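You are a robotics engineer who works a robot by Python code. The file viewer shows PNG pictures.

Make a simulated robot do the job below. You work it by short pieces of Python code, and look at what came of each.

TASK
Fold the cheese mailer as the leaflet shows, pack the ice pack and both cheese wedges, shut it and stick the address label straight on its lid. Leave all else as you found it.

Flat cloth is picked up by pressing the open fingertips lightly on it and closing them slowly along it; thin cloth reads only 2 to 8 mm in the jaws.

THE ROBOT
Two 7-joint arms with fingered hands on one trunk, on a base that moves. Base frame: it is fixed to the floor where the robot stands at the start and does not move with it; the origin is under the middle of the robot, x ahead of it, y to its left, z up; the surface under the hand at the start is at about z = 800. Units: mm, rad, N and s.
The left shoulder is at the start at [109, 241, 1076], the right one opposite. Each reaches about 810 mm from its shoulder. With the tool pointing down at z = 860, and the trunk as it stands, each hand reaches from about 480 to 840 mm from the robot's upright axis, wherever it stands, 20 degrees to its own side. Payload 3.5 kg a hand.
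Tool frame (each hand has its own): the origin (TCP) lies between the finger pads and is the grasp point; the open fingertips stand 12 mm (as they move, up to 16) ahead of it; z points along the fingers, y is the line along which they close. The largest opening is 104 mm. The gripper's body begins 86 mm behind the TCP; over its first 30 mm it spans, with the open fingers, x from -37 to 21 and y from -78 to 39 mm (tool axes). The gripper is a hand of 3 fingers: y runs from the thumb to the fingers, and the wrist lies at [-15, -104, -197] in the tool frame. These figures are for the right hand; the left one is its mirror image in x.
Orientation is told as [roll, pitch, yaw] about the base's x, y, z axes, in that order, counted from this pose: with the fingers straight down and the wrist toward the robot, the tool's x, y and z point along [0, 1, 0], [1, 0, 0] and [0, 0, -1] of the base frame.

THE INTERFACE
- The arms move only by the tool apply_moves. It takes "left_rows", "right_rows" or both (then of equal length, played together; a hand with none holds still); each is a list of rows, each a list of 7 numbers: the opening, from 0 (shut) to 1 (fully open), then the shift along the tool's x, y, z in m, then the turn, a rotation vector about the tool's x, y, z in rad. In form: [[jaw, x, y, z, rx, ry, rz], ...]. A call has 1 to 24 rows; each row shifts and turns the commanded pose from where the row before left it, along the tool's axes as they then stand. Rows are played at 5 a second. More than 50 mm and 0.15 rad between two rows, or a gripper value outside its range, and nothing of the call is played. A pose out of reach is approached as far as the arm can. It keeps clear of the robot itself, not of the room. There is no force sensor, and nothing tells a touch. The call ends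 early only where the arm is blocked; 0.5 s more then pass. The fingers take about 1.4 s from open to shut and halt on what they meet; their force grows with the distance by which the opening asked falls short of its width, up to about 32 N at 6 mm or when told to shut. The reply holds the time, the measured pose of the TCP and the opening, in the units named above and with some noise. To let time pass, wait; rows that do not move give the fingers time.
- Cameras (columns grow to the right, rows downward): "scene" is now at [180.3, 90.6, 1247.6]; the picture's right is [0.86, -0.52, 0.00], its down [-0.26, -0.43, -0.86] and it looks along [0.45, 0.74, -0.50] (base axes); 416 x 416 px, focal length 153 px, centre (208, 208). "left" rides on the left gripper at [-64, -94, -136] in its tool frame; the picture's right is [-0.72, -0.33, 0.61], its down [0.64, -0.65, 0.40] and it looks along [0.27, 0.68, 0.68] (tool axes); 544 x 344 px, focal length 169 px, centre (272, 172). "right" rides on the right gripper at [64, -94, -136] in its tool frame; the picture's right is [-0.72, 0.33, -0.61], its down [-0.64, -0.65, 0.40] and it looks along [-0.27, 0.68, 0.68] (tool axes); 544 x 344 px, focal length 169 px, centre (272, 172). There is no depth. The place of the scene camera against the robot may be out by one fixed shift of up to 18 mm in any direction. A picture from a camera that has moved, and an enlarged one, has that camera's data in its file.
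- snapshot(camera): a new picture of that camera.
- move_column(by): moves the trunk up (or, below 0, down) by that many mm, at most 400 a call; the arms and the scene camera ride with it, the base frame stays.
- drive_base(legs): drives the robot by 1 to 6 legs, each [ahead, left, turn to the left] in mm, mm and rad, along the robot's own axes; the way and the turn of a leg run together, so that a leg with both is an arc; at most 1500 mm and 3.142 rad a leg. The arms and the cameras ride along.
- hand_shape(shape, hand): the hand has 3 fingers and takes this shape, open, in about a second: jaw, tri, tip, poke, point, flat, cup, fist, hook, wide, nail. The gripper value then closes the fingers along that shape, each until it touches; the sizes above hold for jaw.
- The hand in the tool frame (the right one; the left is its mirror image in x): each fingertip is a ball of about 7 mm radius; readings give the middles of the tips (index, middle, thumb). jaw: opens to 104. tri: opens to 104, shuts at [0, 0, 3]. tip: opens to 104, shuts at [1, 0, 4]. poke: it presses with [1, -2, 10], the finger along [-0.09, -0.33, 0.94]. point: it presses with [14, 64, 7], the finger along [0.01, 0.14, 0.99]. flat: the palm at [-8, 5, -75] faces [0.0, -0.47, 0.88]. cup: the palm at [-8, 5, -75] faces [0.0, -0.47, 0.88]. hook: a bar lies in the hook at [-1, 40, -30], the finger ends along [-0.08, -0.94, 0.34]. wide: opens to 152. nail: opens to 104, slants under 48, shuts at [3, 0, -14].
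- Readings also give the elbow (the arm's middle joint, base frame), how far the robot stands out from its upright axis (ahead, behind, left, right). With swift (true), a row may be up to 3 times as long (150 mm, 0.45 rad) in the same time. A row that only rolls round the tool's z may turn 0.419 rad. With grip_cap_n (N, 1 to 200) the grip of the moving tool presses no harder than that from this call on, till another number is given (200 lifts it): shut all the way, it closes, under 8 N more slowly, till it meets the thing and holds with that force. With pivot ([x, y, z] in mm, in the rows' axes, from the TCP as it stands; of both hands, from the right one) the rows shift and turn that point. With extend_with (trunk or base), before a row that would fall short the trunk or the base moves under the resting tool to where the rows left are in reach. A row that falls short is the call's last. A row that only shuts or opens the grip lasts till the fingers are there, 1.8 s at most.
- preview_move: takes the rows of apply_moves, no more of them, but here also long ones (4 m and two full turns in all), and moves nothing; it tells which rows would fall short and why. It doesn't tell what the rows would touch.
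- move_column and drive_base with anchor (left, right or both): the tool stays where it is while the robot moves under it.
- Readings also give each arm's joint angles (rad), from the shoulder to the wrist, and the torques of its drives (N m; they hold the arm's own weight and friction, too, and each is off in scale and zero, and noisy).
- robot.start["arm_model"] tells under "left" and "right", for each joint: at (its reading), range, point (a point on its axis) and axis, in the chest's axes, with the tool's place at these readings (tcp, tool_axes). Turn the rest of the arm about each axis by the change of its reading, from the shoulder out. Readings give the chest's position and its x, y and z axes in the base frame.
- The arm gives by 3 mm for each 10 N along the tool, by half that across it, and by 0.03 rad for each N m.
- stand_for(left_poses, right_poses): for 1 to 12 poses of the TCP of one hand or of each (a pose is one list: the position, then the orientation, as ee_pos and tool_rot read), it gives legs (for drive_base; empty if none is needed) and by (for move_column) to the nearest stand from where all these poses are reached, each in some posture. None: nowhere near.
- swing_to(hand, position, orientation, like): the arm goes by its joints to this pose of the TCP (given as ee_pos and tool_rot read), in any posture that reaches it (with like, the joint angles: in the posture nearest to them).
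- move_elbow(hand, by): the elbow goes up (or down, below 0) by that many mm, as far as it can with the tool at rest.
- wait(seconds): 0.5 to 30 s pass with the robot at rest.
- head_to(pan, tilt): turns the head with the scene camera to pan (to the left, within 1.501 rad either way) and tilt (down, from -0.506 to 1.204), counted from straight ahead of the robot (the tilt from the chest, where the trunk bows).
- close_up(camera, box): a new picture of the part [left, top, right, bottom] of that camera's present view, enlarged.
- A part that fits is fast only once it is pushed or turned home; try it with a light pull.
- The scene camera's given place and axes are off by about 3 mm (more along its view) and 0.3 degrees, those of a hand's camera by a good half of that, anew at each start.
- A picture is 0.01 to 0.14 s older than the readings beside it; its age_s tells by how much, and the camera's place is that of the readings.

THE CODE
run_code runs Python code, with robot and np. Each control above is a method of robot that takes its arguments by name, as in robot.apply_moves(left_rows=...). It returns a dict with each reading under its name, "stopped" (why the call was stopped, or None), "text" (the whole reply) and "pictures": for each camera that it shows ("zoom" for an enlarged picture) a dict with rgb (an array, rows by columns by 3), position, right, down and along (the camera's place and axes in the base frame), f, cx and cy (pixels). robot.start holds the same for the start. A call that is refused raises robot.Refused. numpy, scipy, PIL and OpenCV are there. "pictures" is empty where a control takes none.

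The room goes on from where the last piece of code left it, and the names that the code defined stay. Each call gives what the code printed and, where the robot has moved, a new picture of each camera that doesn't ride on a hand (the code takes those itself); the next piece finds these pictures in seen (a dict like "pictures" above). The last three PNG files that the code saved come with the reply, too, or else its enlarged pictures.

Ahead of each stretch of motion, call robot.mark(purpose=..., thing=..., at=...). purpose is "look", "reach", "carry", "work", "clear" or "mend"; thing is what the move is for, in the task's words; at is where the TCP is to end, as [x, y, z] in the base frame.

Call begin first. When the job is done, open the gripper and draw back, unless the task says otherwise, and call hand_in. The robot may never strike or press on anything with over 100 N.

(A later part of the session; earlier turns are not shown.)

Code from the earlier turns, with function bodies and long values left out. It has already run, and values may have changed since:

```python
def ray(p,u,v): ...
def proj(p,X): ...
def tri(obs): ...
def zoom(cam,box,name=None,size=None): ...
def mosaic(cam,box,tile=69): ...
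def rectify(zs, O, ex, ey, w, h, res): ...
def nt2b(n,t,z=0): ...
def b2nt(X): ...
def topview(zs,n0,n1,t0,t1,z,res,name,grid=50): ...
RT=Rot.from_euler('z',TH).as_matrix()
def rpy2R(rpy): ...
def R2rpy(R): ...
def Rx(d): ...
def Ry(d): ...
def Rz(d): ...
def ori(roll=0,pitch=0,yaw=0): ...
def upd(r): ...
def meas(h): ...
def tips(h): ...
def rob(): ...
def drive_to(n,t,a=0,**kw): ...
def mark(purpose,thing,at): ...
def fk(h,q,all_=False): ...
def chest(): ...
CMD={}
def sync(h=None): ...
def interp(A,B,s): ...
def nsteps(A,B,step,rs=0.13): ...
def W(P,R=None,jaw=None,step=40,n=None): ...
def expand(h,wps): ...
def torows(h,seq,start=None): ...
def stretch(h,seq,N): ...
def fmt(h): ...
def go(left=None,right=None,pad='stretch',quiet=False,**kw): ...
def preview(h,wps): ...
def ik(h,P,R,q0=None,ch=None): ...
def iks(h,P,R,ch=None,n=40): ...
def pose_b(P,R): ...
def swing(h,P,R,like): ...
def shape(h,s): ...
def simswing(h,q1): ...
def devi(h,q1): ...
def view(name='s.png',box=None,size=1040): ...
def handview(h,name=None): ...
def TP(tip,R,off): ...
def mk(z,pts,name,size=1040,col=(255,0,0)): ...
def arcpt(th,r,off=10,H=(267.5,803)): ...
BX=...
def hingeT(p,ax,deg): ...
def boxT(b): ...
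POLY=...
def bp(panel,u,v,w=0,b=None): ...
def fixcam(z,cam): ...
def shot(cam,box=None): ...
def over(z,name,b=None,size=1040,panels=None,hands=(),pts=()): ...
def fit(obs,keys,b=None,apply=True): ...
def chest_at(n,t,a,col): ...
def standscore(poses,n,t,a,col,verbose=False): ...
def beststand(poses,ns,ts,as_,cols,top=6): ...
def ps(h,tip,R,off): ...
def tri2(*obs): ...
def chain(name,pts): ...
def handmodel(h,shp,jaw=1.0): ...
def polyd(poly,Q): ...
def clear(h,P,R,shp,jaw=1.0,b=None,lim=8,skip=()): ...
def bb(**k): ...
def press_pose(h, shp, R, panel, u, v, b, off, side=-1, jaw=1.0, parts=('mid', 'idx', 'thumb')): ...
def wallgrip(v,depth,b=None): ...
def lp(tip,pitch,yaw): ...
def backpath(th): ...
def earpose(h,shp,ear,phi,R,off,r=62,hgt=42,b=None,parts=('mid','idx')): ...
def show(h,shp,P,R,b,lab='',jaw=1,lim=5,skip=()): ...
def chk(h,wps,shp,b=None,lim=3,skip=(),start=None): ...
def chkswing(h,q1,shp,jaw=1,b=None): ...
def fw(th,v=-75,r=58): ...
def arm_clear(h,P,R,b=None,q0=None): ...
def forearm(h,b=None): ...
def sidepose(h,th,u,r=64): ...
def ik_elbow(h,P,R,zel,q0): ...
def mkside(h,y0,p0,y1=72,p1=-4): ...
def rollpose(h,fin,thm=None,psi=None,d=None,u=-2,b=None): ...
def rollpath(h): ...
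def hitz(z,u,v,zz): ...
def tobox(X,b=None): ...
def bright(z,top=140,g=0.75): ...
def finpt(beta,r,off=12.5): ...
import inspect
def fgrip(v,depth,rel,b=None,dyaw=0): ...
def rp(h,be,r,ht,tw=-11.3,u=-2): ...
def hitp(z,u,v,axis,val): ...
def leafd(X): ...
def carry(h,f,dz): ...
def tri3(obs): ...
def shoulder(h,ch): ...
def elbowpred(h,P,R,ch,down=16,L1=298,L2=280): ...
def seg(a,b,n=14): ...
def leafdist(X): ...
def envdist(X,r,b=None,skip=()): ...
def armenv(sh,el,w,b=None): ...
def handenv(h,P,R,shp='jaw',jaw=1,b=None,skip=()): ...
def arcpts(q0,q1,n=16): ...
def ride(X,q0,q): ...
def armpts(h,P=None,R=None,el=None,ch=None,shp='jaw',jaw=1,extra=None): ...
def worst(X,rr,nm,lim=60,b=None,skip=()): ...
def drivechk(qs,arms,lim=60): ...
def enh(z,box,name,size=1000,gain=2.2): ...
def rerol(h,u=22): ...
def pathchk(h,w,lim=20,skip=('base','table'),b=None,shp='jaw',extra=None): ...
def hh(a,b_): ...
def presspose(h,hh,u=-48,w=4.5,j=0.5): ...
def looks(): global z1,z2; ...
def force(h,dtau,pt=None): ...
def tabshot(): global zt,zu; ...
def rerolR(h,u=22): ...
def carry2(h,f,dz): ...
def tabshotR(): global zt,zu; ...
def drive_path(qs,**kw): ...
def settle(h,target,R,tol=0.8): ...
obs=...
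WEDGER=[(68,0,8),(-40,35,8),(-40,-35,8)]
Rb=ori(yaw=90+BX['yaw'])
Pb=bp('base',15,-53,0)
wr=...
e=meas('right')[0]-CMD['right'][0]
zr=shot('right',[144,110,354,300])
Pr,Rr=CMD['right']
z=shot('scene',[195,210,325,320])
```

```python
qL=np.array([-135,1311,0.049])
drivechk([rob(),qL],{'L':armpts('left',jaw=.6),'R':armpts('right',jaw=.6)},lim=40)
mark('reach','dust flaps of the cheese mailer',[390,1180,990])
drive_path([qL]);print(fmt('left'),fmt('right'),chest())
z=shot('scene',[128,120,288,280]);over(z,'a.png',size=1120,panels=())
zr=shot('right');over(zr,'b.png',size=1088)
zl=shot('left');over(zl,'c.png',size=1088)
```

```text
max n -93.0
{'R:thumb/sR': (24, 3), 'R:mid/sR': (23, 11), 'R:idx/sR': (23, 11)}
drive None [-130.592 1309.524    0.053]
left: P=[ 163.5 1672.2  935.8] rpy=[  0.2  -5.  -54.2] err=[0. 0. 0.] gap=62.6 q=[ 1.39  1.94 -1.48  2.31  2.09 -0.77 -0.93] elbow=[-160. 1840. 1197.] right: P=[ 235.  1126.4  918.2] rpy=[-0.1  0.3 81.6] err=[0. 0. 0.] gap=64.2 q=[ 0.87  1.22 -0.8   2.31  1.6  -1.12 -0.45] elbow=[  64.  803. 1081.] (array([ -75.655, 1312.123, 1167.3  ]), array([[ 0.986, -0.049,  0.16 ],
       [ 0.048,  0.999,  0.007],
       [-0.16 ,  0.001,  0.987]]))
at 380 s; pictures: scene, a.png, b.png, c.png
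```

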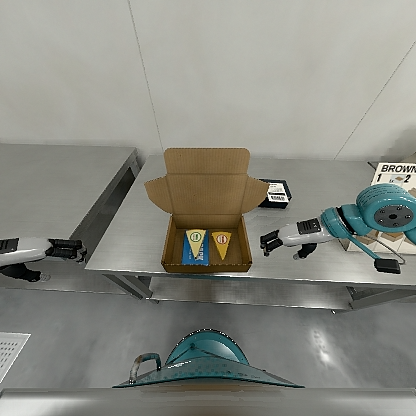

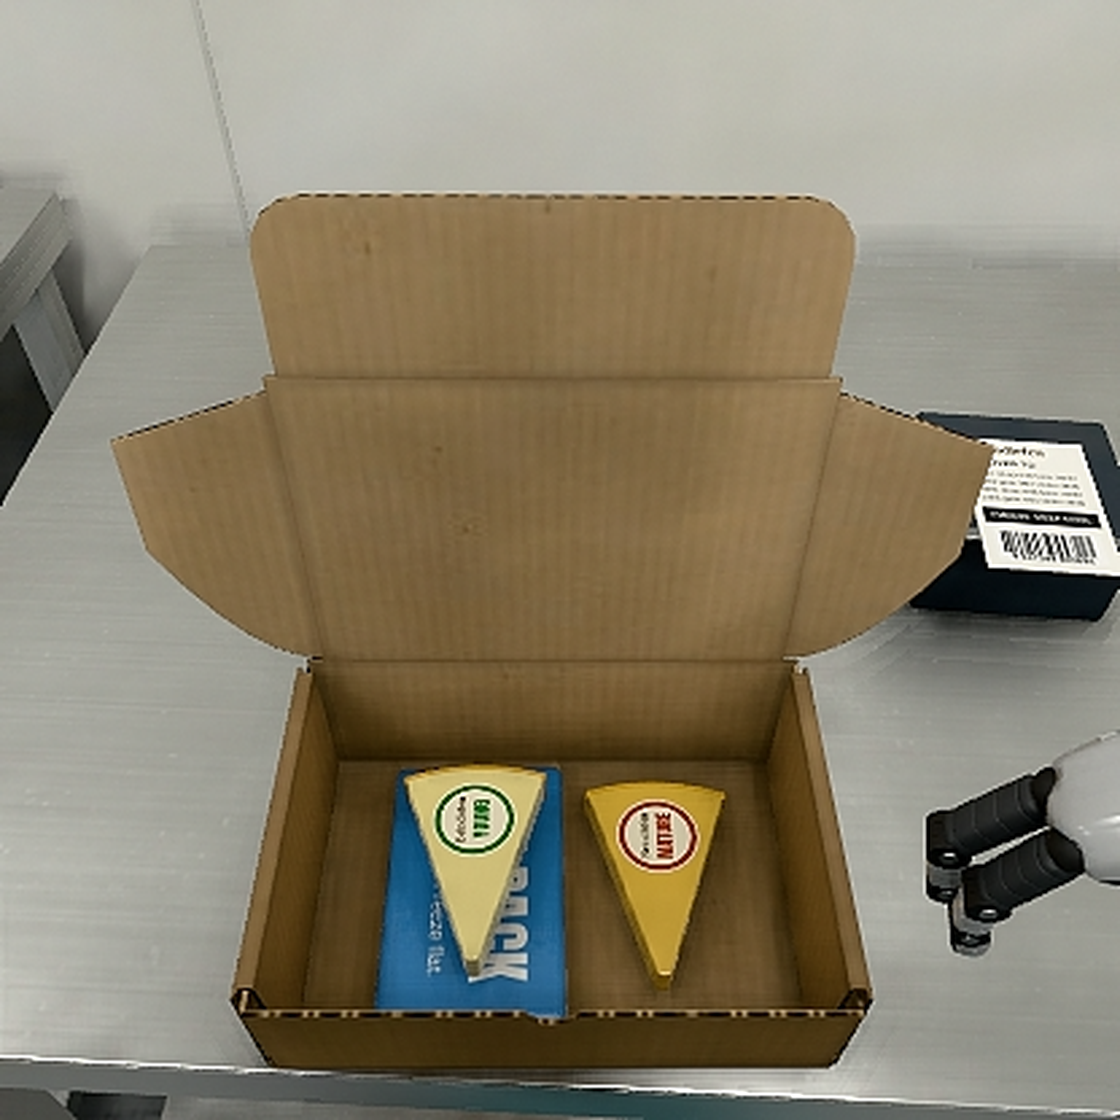

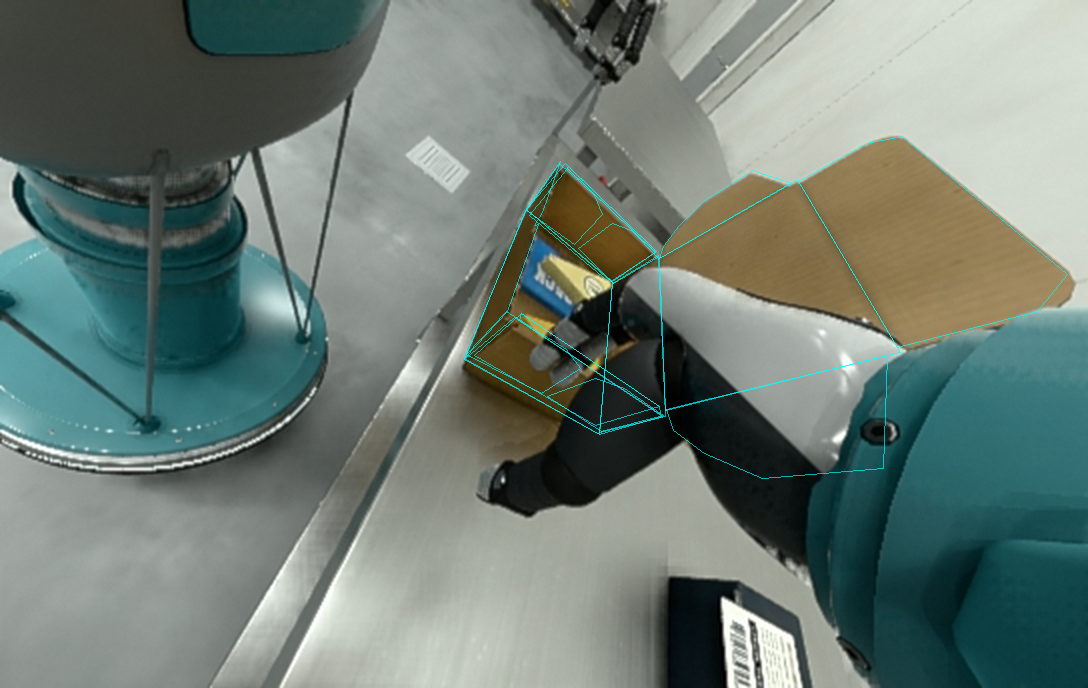

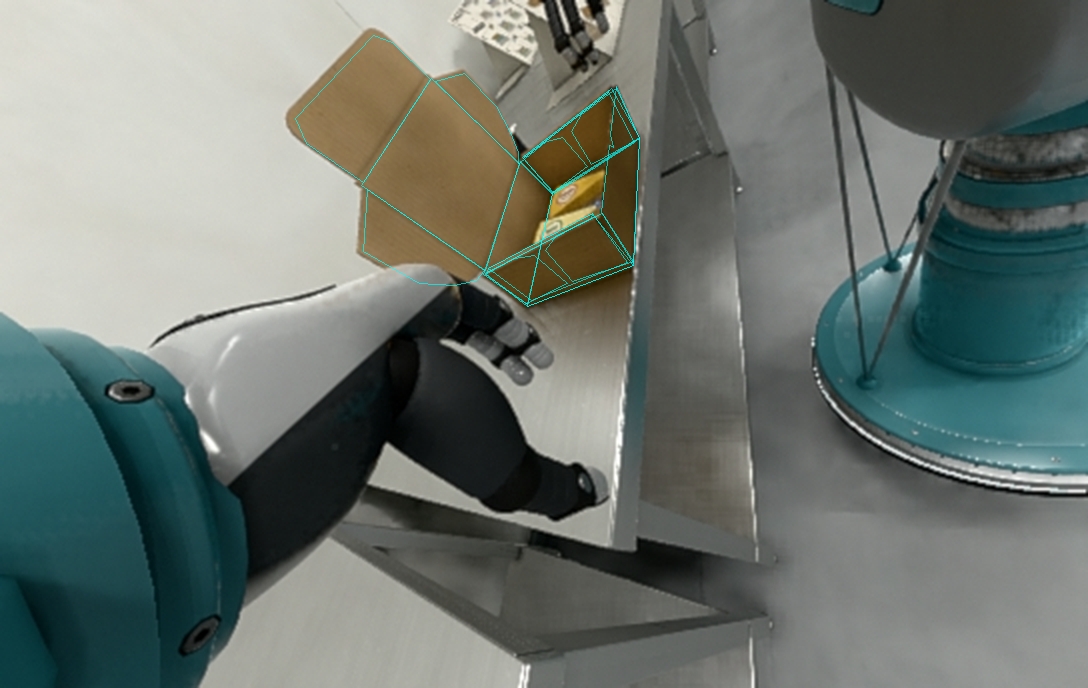

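```python
zl2=shot('left',[130,5,290,155]);over(zl2,'a.png',size=1088,panels=())
zr2=shot('right',[310,55,544,185]);over(zr2,'b.png',size=1088,panels=())
```

```text
at 380 s; pictures: a.png, b.png
```

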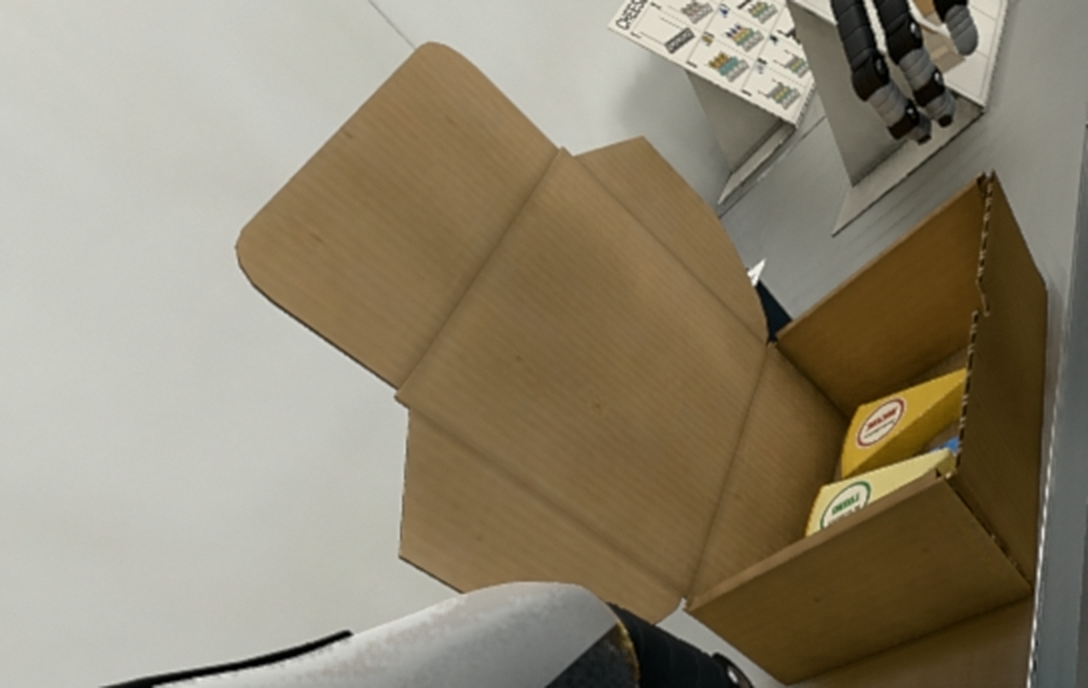

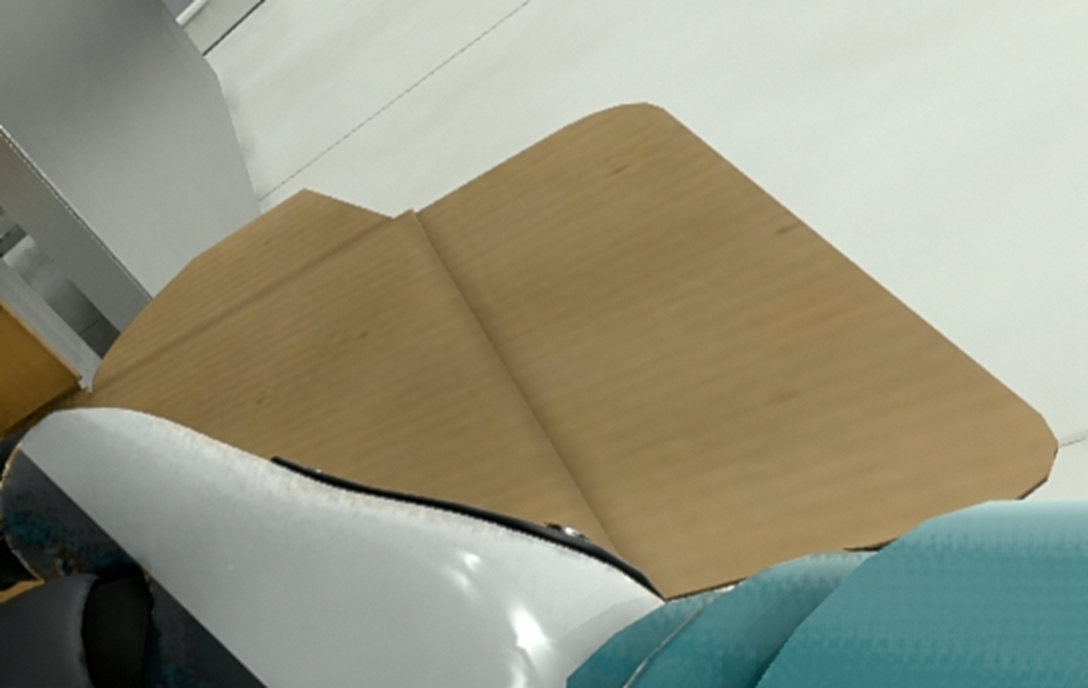

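```python
obs=[(z,'front',(-163,123),(240,1011)),(z,'front',(-163,-123),(862,1014)),(z,'base',(-85.5,123),(272,1064)),(z,'base',(-85.5,-123),(834,1066)),(z,'back',(163,123),(308,658)),(z,'back',(163,-123),(802,660)),
(z,'lid',(325,117),(265,377)),(z,'lid',(325,-117),(842,378)),(zl2,'lid',(325,117),(396,397)),(zl2,'lid',(325,-117),(563,148)),(zr2,'lid',(325,117),(413,209)),(z,'dL',(294,186),(111,440)),(z,'dR',(294,-186),(993,447)),(zl2,'dL',(294,186),(400,555)),(zl2,'dR',(294,-186),(643,137)),(zr2,'dL',(294,186),(304,189)),(zl2,'front',(-163,123),(946,477)),(zl2,'front',(-163,-123),(986,177))]
fit(obs,['n','t','yaw','front','back','lid'])
def tolid(X,b=None): T=boxT(b or BX)['lid'];return ((np.array(X)-T[:3,3])@T[:3,:3]).round(1)
for nm,ob in dict(lidL=[(z,265,377),(zl2,396,397),(zr2,413,209)],lidR=[(z,842,378),(zl2,563,148)],dL=[(z,111,440),(zl2,400,555),(zr2,304,189)],dR=[(z,993,447),(zl2,643,137)],spot=[(z,548,206),(zl2,350,134),(zr2,785,230)],rootL=[(z,267,392),(zl2,410,410),(zr2,391,218)],rootR=[(z,840,395),(zl2,576,156)]).items():
    X,e=tri3(ob);print(nm,tolid(X),e)
T=boxT(BX)['lid']
def hitpl(zz,u,v,T,w=0):
    d=RT.T@ray(zz,u/zz['k'],v/zz['k']);o=RT.T@np.asarray(zz['position']);nrm=T[:3,2];X=o+d*((T[:3,3]+w*nrm-o)@nrm)/(d@nrm);return ((X-T[:3,3])@T[:3,:3]).round(1)
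print('creases',[hitpl(z,u,v,T) for u,v in((290,520),(815,520),(318,655),(790,655),(550,195),(251,240),(856,240),(275,370),(834,370),(146,548),(960,552))])
```

```text
{'n': 299.6, 't': 1332.2, 'yaw': 2.2, 'front': 86.3, 'back': 86.5, 'lid': -2.0} resid mm [ 0.  -2.9 -1.9 -2.1  3.8 -0.4 -6.4  0.8  2.1 -0.1 -3.1  0.4 -0.5  0.
 -0.2  0.7  6.2  3.1  5.9  3.4  1.  -0.8  2.   0.2 -0.7 -0.9  6.2 -0.9
  3.   4.   4.1 -1.9  2.3 -2.8  3.1  0.8]
lidL [326.7 117.2   0. ] [1.6, 4.0, 2.6]
lidR [ 328.8 -115.5    0.9] [2.3, 2.3]
dL [294.  189.1  -1.2] [0.8, 4.2, 3.7]
dR [ 296.9 -184.4    2.8] [1.7, 1.7]
spot [397.6   1.9   1.7] [1.5, 4.2, 3.0]
rootL [319.2 118.3   0.1] [1.7, 4.5, 3.3]
rootR [ 321.6 -115.8    2.6] [1.9, 1.9]
creases [array([251.6, 119.1,   0. ]), array([ 253.4, -117.9,   -0. ]), array([164.9, 119.7,   0. ]), array([ 167.3, -119.3,    0. ]), array([399.4,   0.5,   0. ]), array([382.3, 111. ,  -0. ]), array([ 383.3, -111.8,   -0. ]), array([328.2, 111.9,  -0. ]), array([ 329.5, -113.1,    0. ]), array([234.6, 188.9,   0. ]), array([ 235.3, -187.5,   -0. ])]
at 380 s; pictures: none, as the robot has not moved
```

```python
za=shot('scene',[164,200,190,226]);enh(za,(0,0,416,416),'a.png',size=832,gain=1.5);za['k']=2
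zb=shot('scene',[230,200,256,226]);enh(zb,(0,0,416,416),'b.png',size=832,gain=1.5);zb['k']=2
```

```text
at 380 s; pictures: a.png, b.png
```

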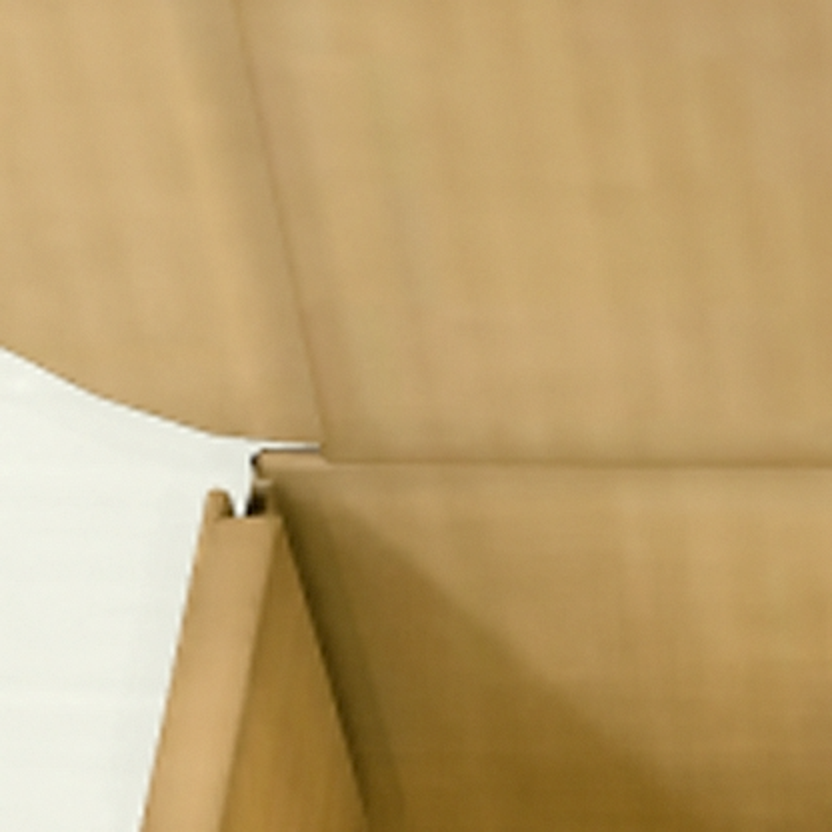

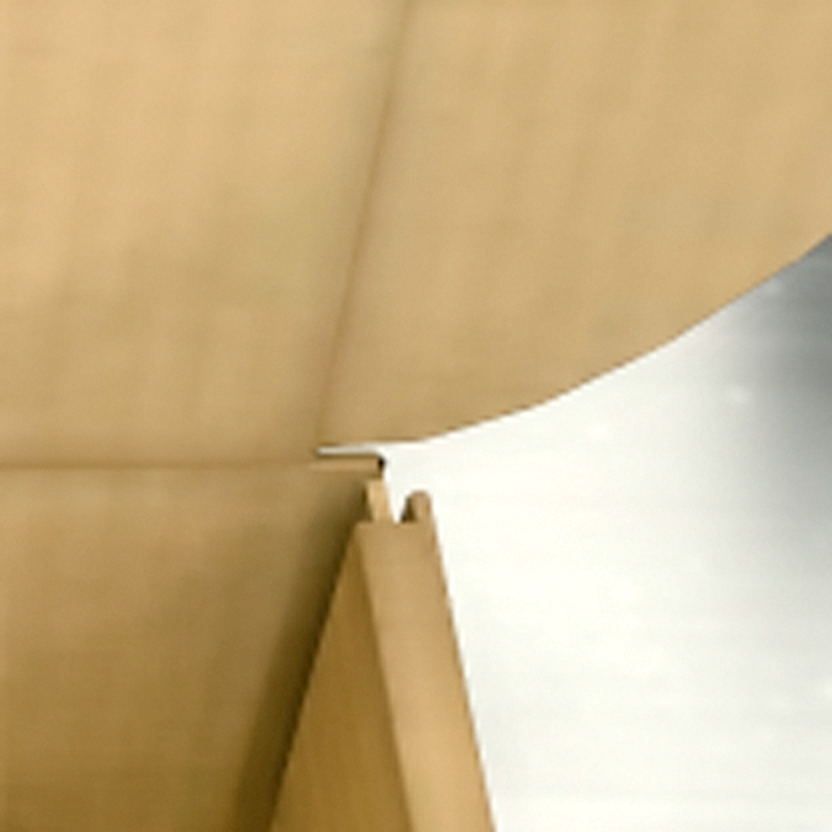

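```python
print('crease',tobox(hitz(za,326,455,882)),tobox(hitz(zb,317,455,882)),'backwall end',tobox(hitz(za,255,462,881)),tobox(hitz(zb,383,464,881)))
print('inner edge',tobox(hitz(za,281,518,882)),tobox(hitz(za,222,830,882)),tobox(hitz(zb,358,523,882)),tobox(hitz(zb,412,830,882)),'outer',tobox(hitz(za,140,830,881)),tobox(hitz(zb,495,830,881)))
def lp(s,v,w,b=None): return bp('lid',163+s,v,w,b)
def flappose(h,phi,yaw,pitch=-25,roll=18,r=54,s=112,j=0.62,b=None,hv=117):
    sg=1 if h=='left' else -1;b=b or BX;a=np.radians(phi)
    th=lp(s,sg*(hv+r*np.cos(a)+10*np.sin(a)),r*np.sin(a)-10*np.cos(a),b)
    R0_=ori(pitch=pitch,yaw=-sg*yaw+b['yaw']);R=Rz(b['yaw'])@Ry(-roll)@Rz(-b['yaw'])@R0_
    return W(TP(th,R,[0,-8-52*j,3]),R,jaw=j,step=14)
def fing(h,w,b=None):
    sg=1 if h=='left' else -1;return [tolid(w['P']+w['R']@np.array([sg*x,7+52*w['jaw'],4]),b) for x in(-6,11)]
from scipy.optimize import brentq
def flapbrace(h,phi,gap=7.5,**k):
    f=lambda y:min(p[2] for p in fing(h,flappose(h,phi,y,**k)))-gap
    y=brentq(f,20,150);return flappose(h,phi,y,**k),y
for phi in(-8,0,15,30,45,60,75,95):
    w,y=flapbrace('left',phi);b=bb(dL=max(phi,0),dR=max(phi,0));q,e,el=ik('left',w['P'],w['R'])
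    print(phi,round(y),fing('left',w),clear('left',w['P'],w['R'],'jaw',w['jaw'],b=b,lim=7),'ik',round(e),q.round(1),round(elbowpred('left',w['P'],w['R'],chest())[3]))
```

```text
crease [ 87.5 117.1  79. ] [  89.6 -116.6   79. ] backwall end [ 87.2 125.1  78. ] [  89.2 -124.    78. ]
inner edge [ 78.6 120.7  79. ] [ 37.1 120.1  79. ] [  80.  -119.9   79. ] [  39.3 -120.1   79. ] outer [ 37.7 129.   78. ] [  40.1 -129.    78. ]
-8 109 [array([293.4, 102.4,  22.2]), array([299.8,  96.9,   7.5])] mid/lid:0 thumb/dL:-1 ik 0 [ 1.4  0.7 -1.   1.3  2.1 -1.4 -1.5] 489
0 102 [array([296.4, 101.5,  22.7]), array([303. ,  97.9,   7.5])] mid/lid:1 thumb/dL:-7 ik 0 [ 1.3  0.7 -0.9  1.5  2.1 -1.3 -1.4] 469
15 90 [array([302.5,  99.3,  23.1]), array([309.2,  99.2,   7.5])] mid/lid:1 mid/tuck:7 thumb/dL:-7 ik 0 [ 1.2  0.9 -0.9  1.7  2.  -1.1 -1.2] 429
30 78 [array([308.7,  96.7,  22.7]), array([315.4, 100.3,   7.5])] mid/lid:0 mid/tuck:5 thumb/dL:-4 ik 0 [ 1.2  1.  -1.   1.9  2.  -0.7 -1. ] 386
45 66 [array([314.7,  93.8,  21.7]), array([320.9, 100.8,   7.5])] mid/lid:1 mid/tuck:1 thumb/dL:-2 ik 0 [ 1.4  1.1 -1.3  2.1  1.7 -0.4 -0.6] 344
60 54 [array([320.1,  90.6,  20.1]), array([325.6, 100.6,   7.5])] mid/lid:0 mid/tuck:0 thumb/dL:-0 ik 0 [ 1.1  1.1 -1.   2.2  1.  -0.5  0.1] 306
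75 44 [array([324.2,  86.3,  18.3]), array([328.9,  98.6,   7.5])] mid/lid:1 mid/tuck:1 thumb/dL:0 ik 0 [ 0.8  1.  -0.7  2.4  0.6 -0.7  0.4] 277
95 35 [array([327.2,  75.7,  16.5]), array([331.1,  89.6,   7.5])] mid/lid:2 mid/tuck:1 thumb/dL:0 ik 0 [ 2.3  0.8 -2.5  2.4  2.9  0.9 -1.1] 259
at 380 s; pictures: none, as the robot has not moved
```

```python
for k_ in('dL','dR'):
    sg=1 if k_=='dL' else -1;POLY[k_]=[(u,sg*v) for u,v in[(164,117),(166,130),(171,143),(180,155),(197,168),(233,188),(295,188),(320,117)]]
POLY['lid']=[(163,-117),(326,-117),(326,117),(163,117)]
src=inspect.getsource(boxT).replace("[0,s*116,0]","[0,s*117,0]").replace("[325,0,0]","[326,0,0]");exec(src)
def flappose(h,phi,psi,p=24,tilt=0,r=55,s=100,j=0.62,b=None,hv=117):
    sg=1 if h=='left' else -1;b=b or BX;a=np.radians(phi);T=boxT(b)['lid'];es,ev,ew=T[:3,0],sg*T[:3,1],T[:3,2]
    th=lp(s,sg*(hv+r*np.cos(a)+10*np.sin(a)),r*np.sin(a)-10*np.cos(a),b)
    p_,t_,ps=np.radians([p,tilt,psi]);z_=-(es*np.cos(p_)+ev*np.sin(p_))*np.cos(t_)-ew*np.sin(t_)
    y0=-ev*np.cos(p_)+es*np.sin(p_);w0=ew-(ew@z_)*z_;w0/=np.linalg.norm(w0);y_=y0*np.cos(ps)+w0*np.sin(ps)
    R=np.array([np.cross(y_,z_),y_,z_]).T
    return W(TP(th,R,[0,-8-52*j,3]),R,jaw=j,step=14)
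def flapbrace(h,phi,gap=7.5,**k):
    f=lambda y:min(p[2] for p in fing(h,flappose(h,phi,y,**k)))-gap
    y=brentq(f,-70,60);return flappose(h,phi,y,**k),y
PH=[(-10,0,9),(0,0,8),(15,2,8),(30,5,8),(45,8,8),(60,11,8),(75,13,11),(88,14,17),(97,14,21)]
for h in('left','right'):
  q=None
  for phi,tl,gp in PH:
    w,y=flapbrace(h,phi,gap=gp,tilt=tl);b=bb(dL=max(phi,0),dR=max(phi,0));q,e,el=ik(h,w['P'],w['R'],q0=q)
    print(phi,round(y),fing(h,w)[1],clear(h,w['P'],w['R'],'jaw',w['jaw'],b=b,lim=7),'ik',round(e),q.round(1),round(elbowpred(h,w['P'],w['R'],chest())[3]))
```

```text
-10 29 [292.6 100.5   9. ] mid/lid:2 mid/tuck:3 thumb/dL:7 mid/dL:5 ik 0 [ 1.5  0.5 -1.1  1.   2.3 -1.7 -1.6] 539
0 21 [293.9 100.2   8. ] mid/lid:1 mid/tuck:1 thumb/dL:-3 mid/dL:4 ik 0 [ 1.4  0.6 -1.   1.1  2.2 -1.6 -1.4] 524
15 10 [294.6  99.    8. ] mid/lid:1 mid/tuck:2 thumb/dL:-0 mid/dL:6 ik 0 [ 1.3  0.7 -0.9  1.3  2.1 -1.5 -1.2] 493
30 0 [295.3  97.    8. ] mid/lid:1 mid/tuck:3 thumb/dL:-1 ik 0 [ 1.2  0.7 -0.7  1.5  2.  -1.3 -0.9] 458
45 -9 [296.3  93.9   8. ] mid/lid:1 mid/tuck:4 thumb/dL:-0 ik 0 [ 1.1  0.8 -0.7  1.7  1.8 -1.2 -0.7] 423
60 -18 [297.6  89.6   8. ] mid/lid:1 mid/tuck:5 thumb/dL:-1 ik 0 [ 1.   0.8 -0.6  1.9  1.7 -1.1 -0.5] 391
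75 -22 [298.6  80.8  11. ] mid/lid:4 thumb/dL:-1 ik 0 [ 1.   0.8 -0.7  2.   1.6 -1.  -0.3] 370
88 -21 [299.3  68.   17. ] thumb/dL:-0 ik 0 [ 1.   0.8 -0.7  2.   1.5 -1.  -0.3] 363
97 -19 [299.2  57.7  21. ] thumb/dL:-0 ik 0 [ 1.   0.8 -0.7  2.   1.5 -1.  -0.3] 363
-10 29 [ 292.6 -100.5    9. ] mid/lid:2 mid/tuck:3 thumb/dR:7 mid/dR:5 ik 0 [ 1.4  0.5 -1.   1.   2.2 -1.7 -1.5] 533
0 21 [ 293.9 -100.2    8. ] mid/lid:1 mid/tuck:1 thumb/dR:-3 mid/dR:4 ik 0 [ 1.4  0.6 -1.   1.2  2.2 -1.6 -1.4] 518
15 10 [294.6 -99.    8. ] mid/lid:1 mid/tuck:2 thumb/dR:-1 mid/dR:6 ik 0 [ 1.3  0.7 -0.8  1.4  2.1 -1.4 -1.1] 486
30 0 [295.3 -97.    8. ] mid/lid:1 mid/tuck:3 thumb/dR:-1 ik 0 [ 1.1  0.7 -0.7  1.6  2.  -1.3 -0.9] 451
45 -9 [296.3 -93.9   8. ] mid/lid:1 mid/tuck:4 thumb/dR:-1 ik 0 [ 1.   0.8 -0.7  1.7  1.8 -1.2 -0.7] 416
60 -18 [297.6 -89.6   8. ] mid/lid:1 mid/tuck:5 thumb/dR:-0 ik 0 [ 1.   0.8 -0.6  1.9  1.6 -1.  -0.4] 384
75 -22 [298.6 -80.8  11. ] mid/lid:4 thumb/dR:-0 ik 0 [ 1.   0.8 -0.7  2.   1.5 -1.  -0.3] 363
88 -21 [299.3 -68.   17. ] thumb/dR:-1 ik 0 [ 1.   0.8 -0.7  2.   1.5 -1.  -0.2] 357
97 -19 [299.2 -57.7  21. ] thumb/dR:-0 ik 0 [ 1.   0.8 -0.7  2.   1.5 -1.  -0.3] 358
at 380 s; pictures: none, as the robot has not moved
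```

```python
T=boxT(BX)['lid'];WA={}
for h in('left','right'):
    sg=1 if h=='left' else -1
    w0,y=flapbrace(h,-12,gap=15,tilt=0);off=62*T[:3,0]+sg*32*T[:3,1]
    mid=W(w0['P']+off+[-110,sg*15,-25],Rz(sg*22)@w0['R'],jaw=0.62)
    WA[h]=[mid,W(w0['P']+off,w0['R'],jaw=0.62,step=35),dict(w0,step=20)]
    pathchk(h,WA[h],lim=14,skip=('base',));chk(h,WA[h],'jaw',lim=10)
mark('reach','dust flaps of the cheese mailer',WA['right'][-1]['P'])
go(left=WA['left'][:2],right=WA['right'][:2])
print([tolid(x) for x in tips('left')],[tolid(x) for x in tips('right')],worst(*armpts('left',jaw=.6),lim=40),worst(*armpts('right',jaw=.6),lim=40))
z=shot('scene',[108,110,308,280]);over(z,'a.png',size=1120,panels=('lid','dL','dR','tuck'),hands=('left','right'))
zr=shot('right');over(zr,'b.png',size=1088,panels=('lid','dL','dR','tuck'))
zl=shot('left');over(zl,'c.png',size=1088,panels=('lid','dL','dR','tuck'))
```

```text
left 15 {'mid/lid': (9, 13), 'mid/tuck': (11, 12), 'mid/dL': (10, 12), 'thumb/dL': (10, 14)}
left every row is in reach
left fingertips at the last pose, as now bent (base frame): [[-62.0, 1492.0, 1007.0], [-46.0, 1489.0, 1010.0], [-36.0, 1559.0, 979.0]]
chk left {'mid/lid': (8.0, '37/41'), 'mid/dL': (8.0, '38/41'), 'thumb/dL': (9.0, '41/41'), 'mid/tuck': (9.0, '41/41')}
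right 13 {'mid/lid': (9, 11), 'mid/tuck': (11, 10), 'mid/dR': (10, 10), 'thumb/dR': (10, 12)}
right every row is in reach
right fingertips at the last pose, as now bent (base frame): [[11.0, 1280.0, 1007.0], [21.0, 1294.0, 1010.0], [73.0, 1243.0, 979.0]]
chk right {'mid/lid': (8.0, '29/33'), 'mid/dR': (8.0, '30/33'), 'thumb/dR': (9.0, '33/33'), 'mid/tuck': (9.0, '33/33')}
left: P=[ 396.9 1507.9 1057.5] rpy=[   9.2  -22.8 -123.2] err=[-0.3  0.1 -1.9] gap=64.8 q=[ 1.7   0.52 -1.32  0.79  2.46 -1.83 -1.72] elbow=[ 201. 1690. 1163.]
right: P=[ 412.6 1166.4 1058.4] rpy=[ -9.6 -22.7 127.7] err=[ 2.2  1.8 -1. ] gap=66.3 q=[ 1.5   0.45 -0.77  0.86  2.06 -1.95 -1.56] elbow=[ 239.  970. 1122.]
[array([346.8, 143.9,  30.4]), array([351.1, 135. ,  15.3]), array([323.2, 200.6, -21.5])] [array([ 348.5, -141.6,   26.2]), array([ 351.8, -133.3,   12.6]), array([ 325.1, -198.7,  -23.4])] {'mid/lid': 28, 'mid/tuck': 22, 'mid/dL': 32, 'idx/lid': 39, 'idx/tuck': 37, 'idx/dL': 39, 'thumb/dL': 29} {'mid/lid': 27, 'mid/tuck': 19, 'mid/dR': 31, 'idx/lid': 37, 'idx/tuck': 34, 'idx/dR': 38, 'thumb/dR': 31}
at 383 s; pictures: scene, a.png, b.png, c.png
```

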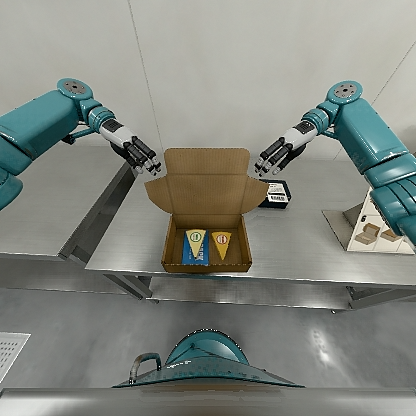

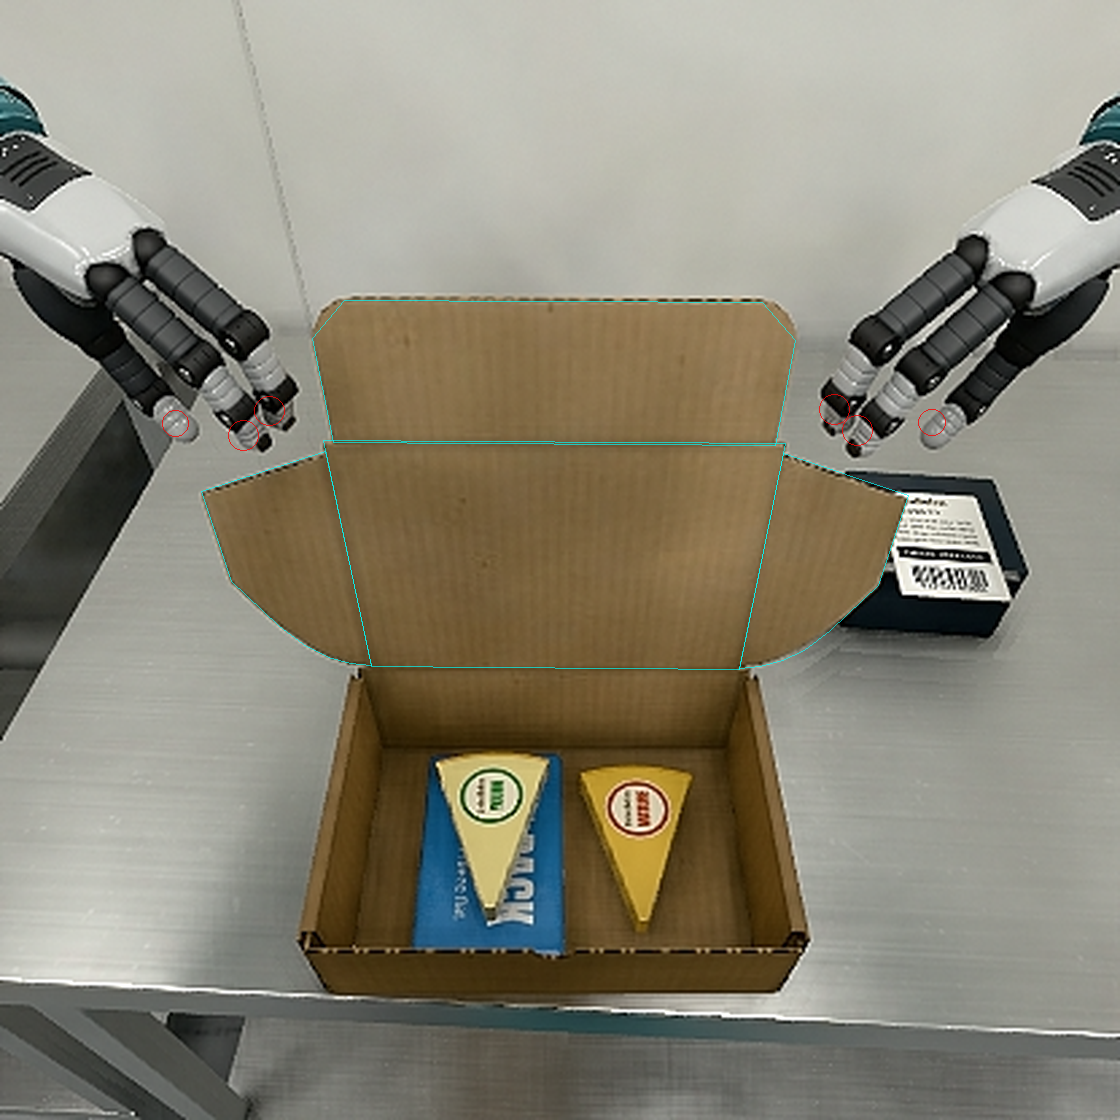

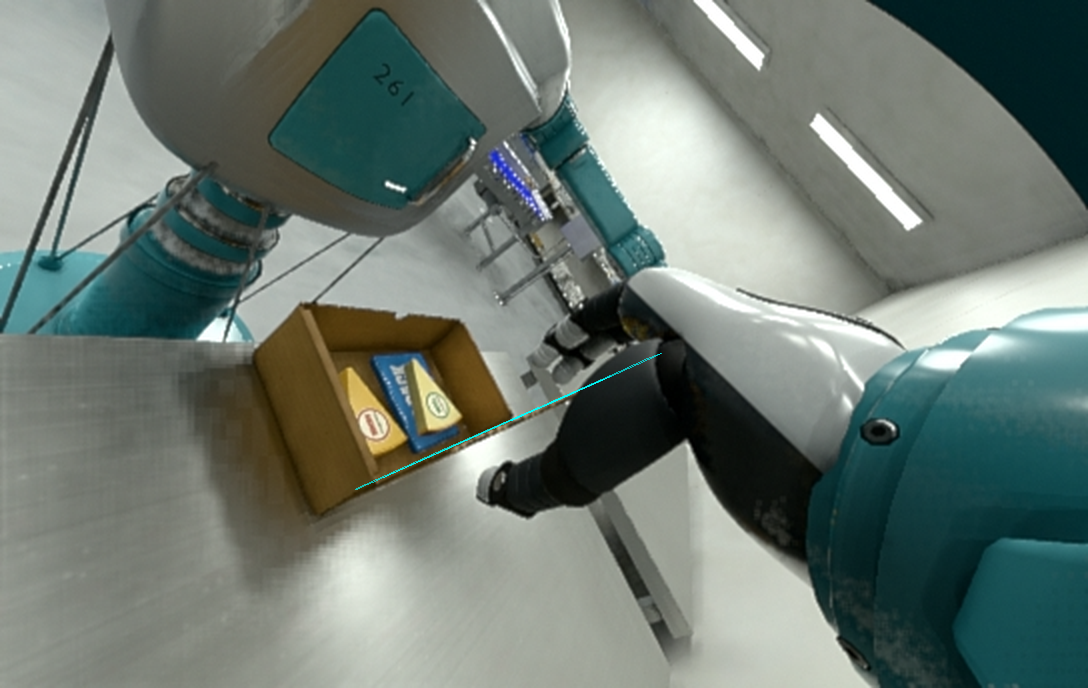

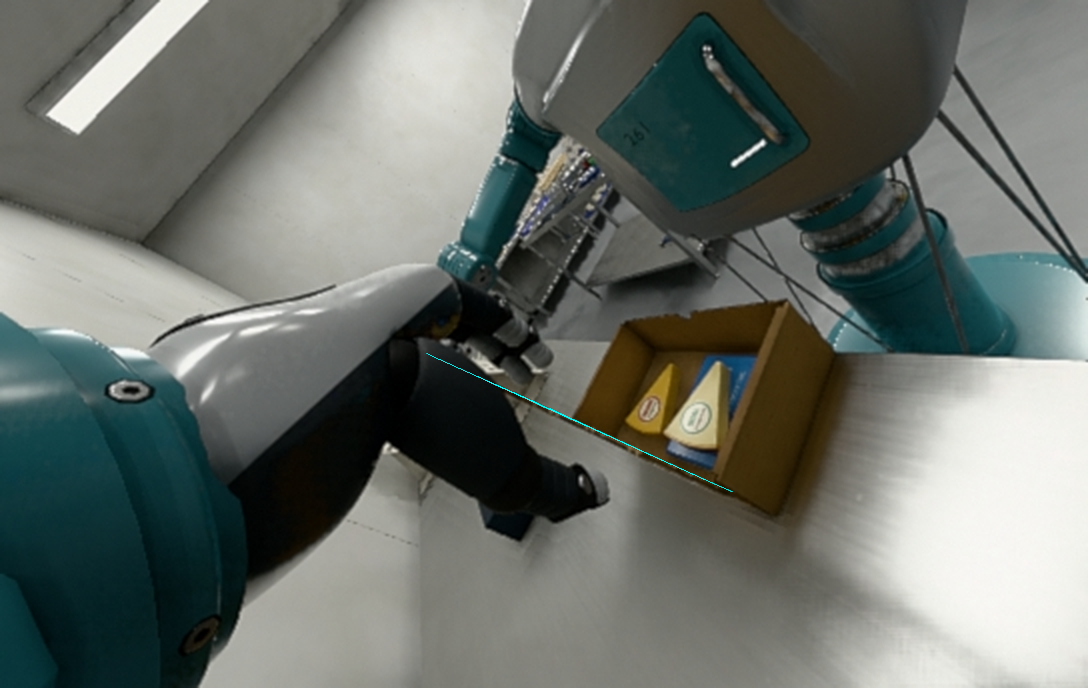

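```python
import inspect
print(BX)
print(PH)
for h in WA:
    for w in WA[h]:
        print(h, fmt(w) if 0 else w)
```

```text
{'n': 299.6, 't': 1332.2, 'yaw': 2.2, 'z': 803, 'tilt': 0, 'roll': -0.0, 'front': 86.3, 'back': 86.5, 'eFL': 90, 'eFR': 90, 'eBL': 90, 'eBR': 90, 'sL': 90, 'sR': 90, 'kL': 90, 'kR': 90, 'iL': 90, 'iR': 90, 'lid': -2.0, 'dL': 0, 'dR': 0, 'tuck': 0}
[(-10, 0, 9), (0, 0, 8), (15, 2, 8), (30, 5, 8), (45, 8, 8), (60, 11, 8), (75, 13, 11), (88, 14, 17), (97, 14, 21)]
left {'P': array([ 287.165, 1522.782, 1034.394]), 'R': array([[ 0.98 , -0.179,  0.087],
       [-0.129, -0.904, -0.407],
       [ 0.152,  0.387, -0.909]]), 'jaw': 0.62, 'step': 40, 'n': None}
left {'P': array([ 397.165, 1507.782, 1059.394]), 'R': array([[ 0.86 , -0.505, -0.072],
       [-0.487, -0.771, -0.41 ],
       [ 0.152,  0.387, -0.909]]), 'jaw': 0.62, 'step': 35, 'n': None}
left {'P': array([ 392.455, 1475.578,  997.679]), 'R': array([[ 0.86 , -0.505, -0.072],
       [-0.487, -0.771, -0.41 ],
       [ 0.152,  0.387, -0.909]]), 'jaw': 0.62, 'step': 20, 'n': None}
right {'P': array([ 300.348, 1149.62 , 1034.394]), 'R': array([[-0.967, -0.248,  0.055],
       [-0.204,  0.888,  0.412],
       [-0.152,  0.387, -0.909]]), 'jaw': 0.62, 'step': 40, 'n': None}
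right {'P': array([ 410.348, 1164.62 , 1059.394]), 'R': array([[-0.82 , -0.563, -0.103],
       [-0.552,  0.73 ,  0.403],
       [-0.152,  0.387, -0.909]]), 'jaw': 0.62, 'step': 35, 'n': None}
right {'P': array([ 403.181, 1196.369,  997.679]), 'R': array([[-0.82 , -0.563, -0.103],
       [-0.552,  0.73 ,  0.403],
       [-0.152,  0.387, -0.909]]), 'jaw': 0.62, 'step': 20, 'n': None}
at 383 s; pictures: none, as the robot has not moved
```

```python
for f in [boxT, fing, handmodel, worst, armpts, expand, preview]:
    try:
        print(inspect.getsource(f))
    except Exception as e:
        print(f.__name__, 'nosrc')
z=shot('scene',[60,60,356,356]);over(z,'a.png',hands=('left','right'))
z=shot('left');over(z,'b.png',hands=('left',))
z=shot('right');over(z,'c.png',hands=('right',))
print(POLY['lid'],POLY['dL'],POLY['tuck'])
```

```text
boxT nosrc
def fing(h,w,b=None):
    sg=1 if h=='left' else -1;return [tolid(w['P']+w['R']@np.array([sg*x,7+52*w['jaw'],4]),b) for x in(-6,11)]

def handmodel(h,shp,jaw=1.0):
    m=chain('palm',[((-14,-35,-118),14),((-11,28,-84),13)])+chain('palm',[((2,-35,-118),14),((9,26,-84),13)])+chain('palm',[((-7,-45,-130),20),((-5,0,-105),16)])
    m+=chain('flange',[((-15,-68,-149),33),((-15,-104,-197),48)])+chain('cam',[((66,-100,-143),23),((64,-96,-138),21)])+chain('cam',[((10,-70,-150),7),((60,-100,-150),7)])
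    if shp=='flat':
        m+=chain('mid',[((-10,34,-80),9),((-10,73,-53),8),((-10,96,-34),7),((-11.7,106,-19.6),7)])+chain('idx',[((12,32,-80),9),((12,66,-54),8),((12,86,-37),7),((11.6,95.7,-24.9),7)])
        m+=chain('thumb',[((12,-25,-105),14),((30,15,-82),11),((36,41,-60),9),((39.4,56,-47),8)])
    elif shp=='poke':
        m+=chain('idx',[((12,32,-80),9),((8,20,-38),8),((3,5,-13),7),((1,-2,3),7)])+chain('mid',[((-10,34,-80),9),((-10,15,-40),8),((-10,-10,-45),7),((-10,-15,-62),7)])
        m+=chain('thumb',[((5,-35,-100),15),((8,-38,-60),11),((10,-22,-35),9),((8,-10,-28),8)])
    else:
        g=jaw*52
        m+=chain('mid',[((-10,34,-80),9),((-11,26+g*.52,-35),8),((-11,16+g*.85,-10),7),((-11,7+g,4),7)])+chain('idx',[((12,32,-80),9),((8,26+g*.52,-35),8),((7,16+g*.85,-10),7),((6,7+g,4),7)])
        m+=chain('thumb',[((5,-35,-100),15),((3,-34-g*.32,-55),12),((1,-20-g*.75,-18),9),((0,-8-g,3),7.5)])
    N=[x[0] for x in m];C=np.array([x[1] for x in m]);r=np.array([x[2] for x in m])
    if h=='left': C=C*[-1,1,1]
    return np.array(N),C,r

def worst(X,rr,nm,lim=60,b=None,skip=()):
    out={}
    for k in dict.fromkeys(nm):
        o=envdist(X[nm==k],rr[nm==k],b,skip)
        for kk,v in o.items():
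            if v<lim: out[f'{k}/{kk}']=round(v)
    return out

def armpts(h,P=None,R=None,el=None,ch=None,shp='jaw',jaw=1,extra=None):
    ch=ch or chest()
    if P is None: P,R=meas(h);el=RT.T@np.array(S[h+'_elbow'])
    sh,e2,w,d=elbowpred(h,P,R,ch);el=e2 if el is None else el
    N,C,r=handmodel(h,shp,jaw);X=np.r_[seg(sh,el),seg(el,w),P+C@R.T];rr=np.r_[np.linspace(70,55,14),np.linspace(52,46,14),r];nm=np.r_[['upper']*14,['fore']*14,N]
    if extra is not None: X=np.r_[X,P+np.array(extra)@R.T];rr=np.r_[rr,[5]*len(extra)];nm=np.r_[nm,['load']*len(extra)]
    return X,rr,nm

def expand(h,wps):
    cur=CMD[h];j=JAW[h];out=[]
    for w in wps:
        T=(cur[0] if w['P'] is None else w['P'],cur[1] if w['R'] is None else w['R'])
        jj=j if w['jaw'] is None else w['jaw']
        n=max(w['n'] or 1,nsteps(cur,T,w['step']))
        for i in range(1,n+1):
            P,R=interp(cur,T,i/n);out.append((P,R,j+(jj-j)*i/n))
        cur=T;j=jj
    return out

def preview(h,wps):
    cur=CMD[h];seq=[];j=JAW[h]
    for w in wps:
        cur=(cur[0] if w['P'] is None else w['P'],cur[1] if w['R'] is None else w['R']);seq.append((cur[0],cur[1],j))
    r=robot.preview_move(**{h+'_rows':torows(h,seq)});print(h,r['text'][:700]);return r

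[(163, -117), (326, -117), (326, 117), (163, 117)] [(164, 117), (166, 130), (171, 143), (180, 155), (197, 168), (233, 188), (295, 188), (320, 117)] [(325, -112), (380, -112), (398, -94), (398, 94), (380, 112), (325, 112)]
at 383 s; pictures: a.png, b.png, c.png
```

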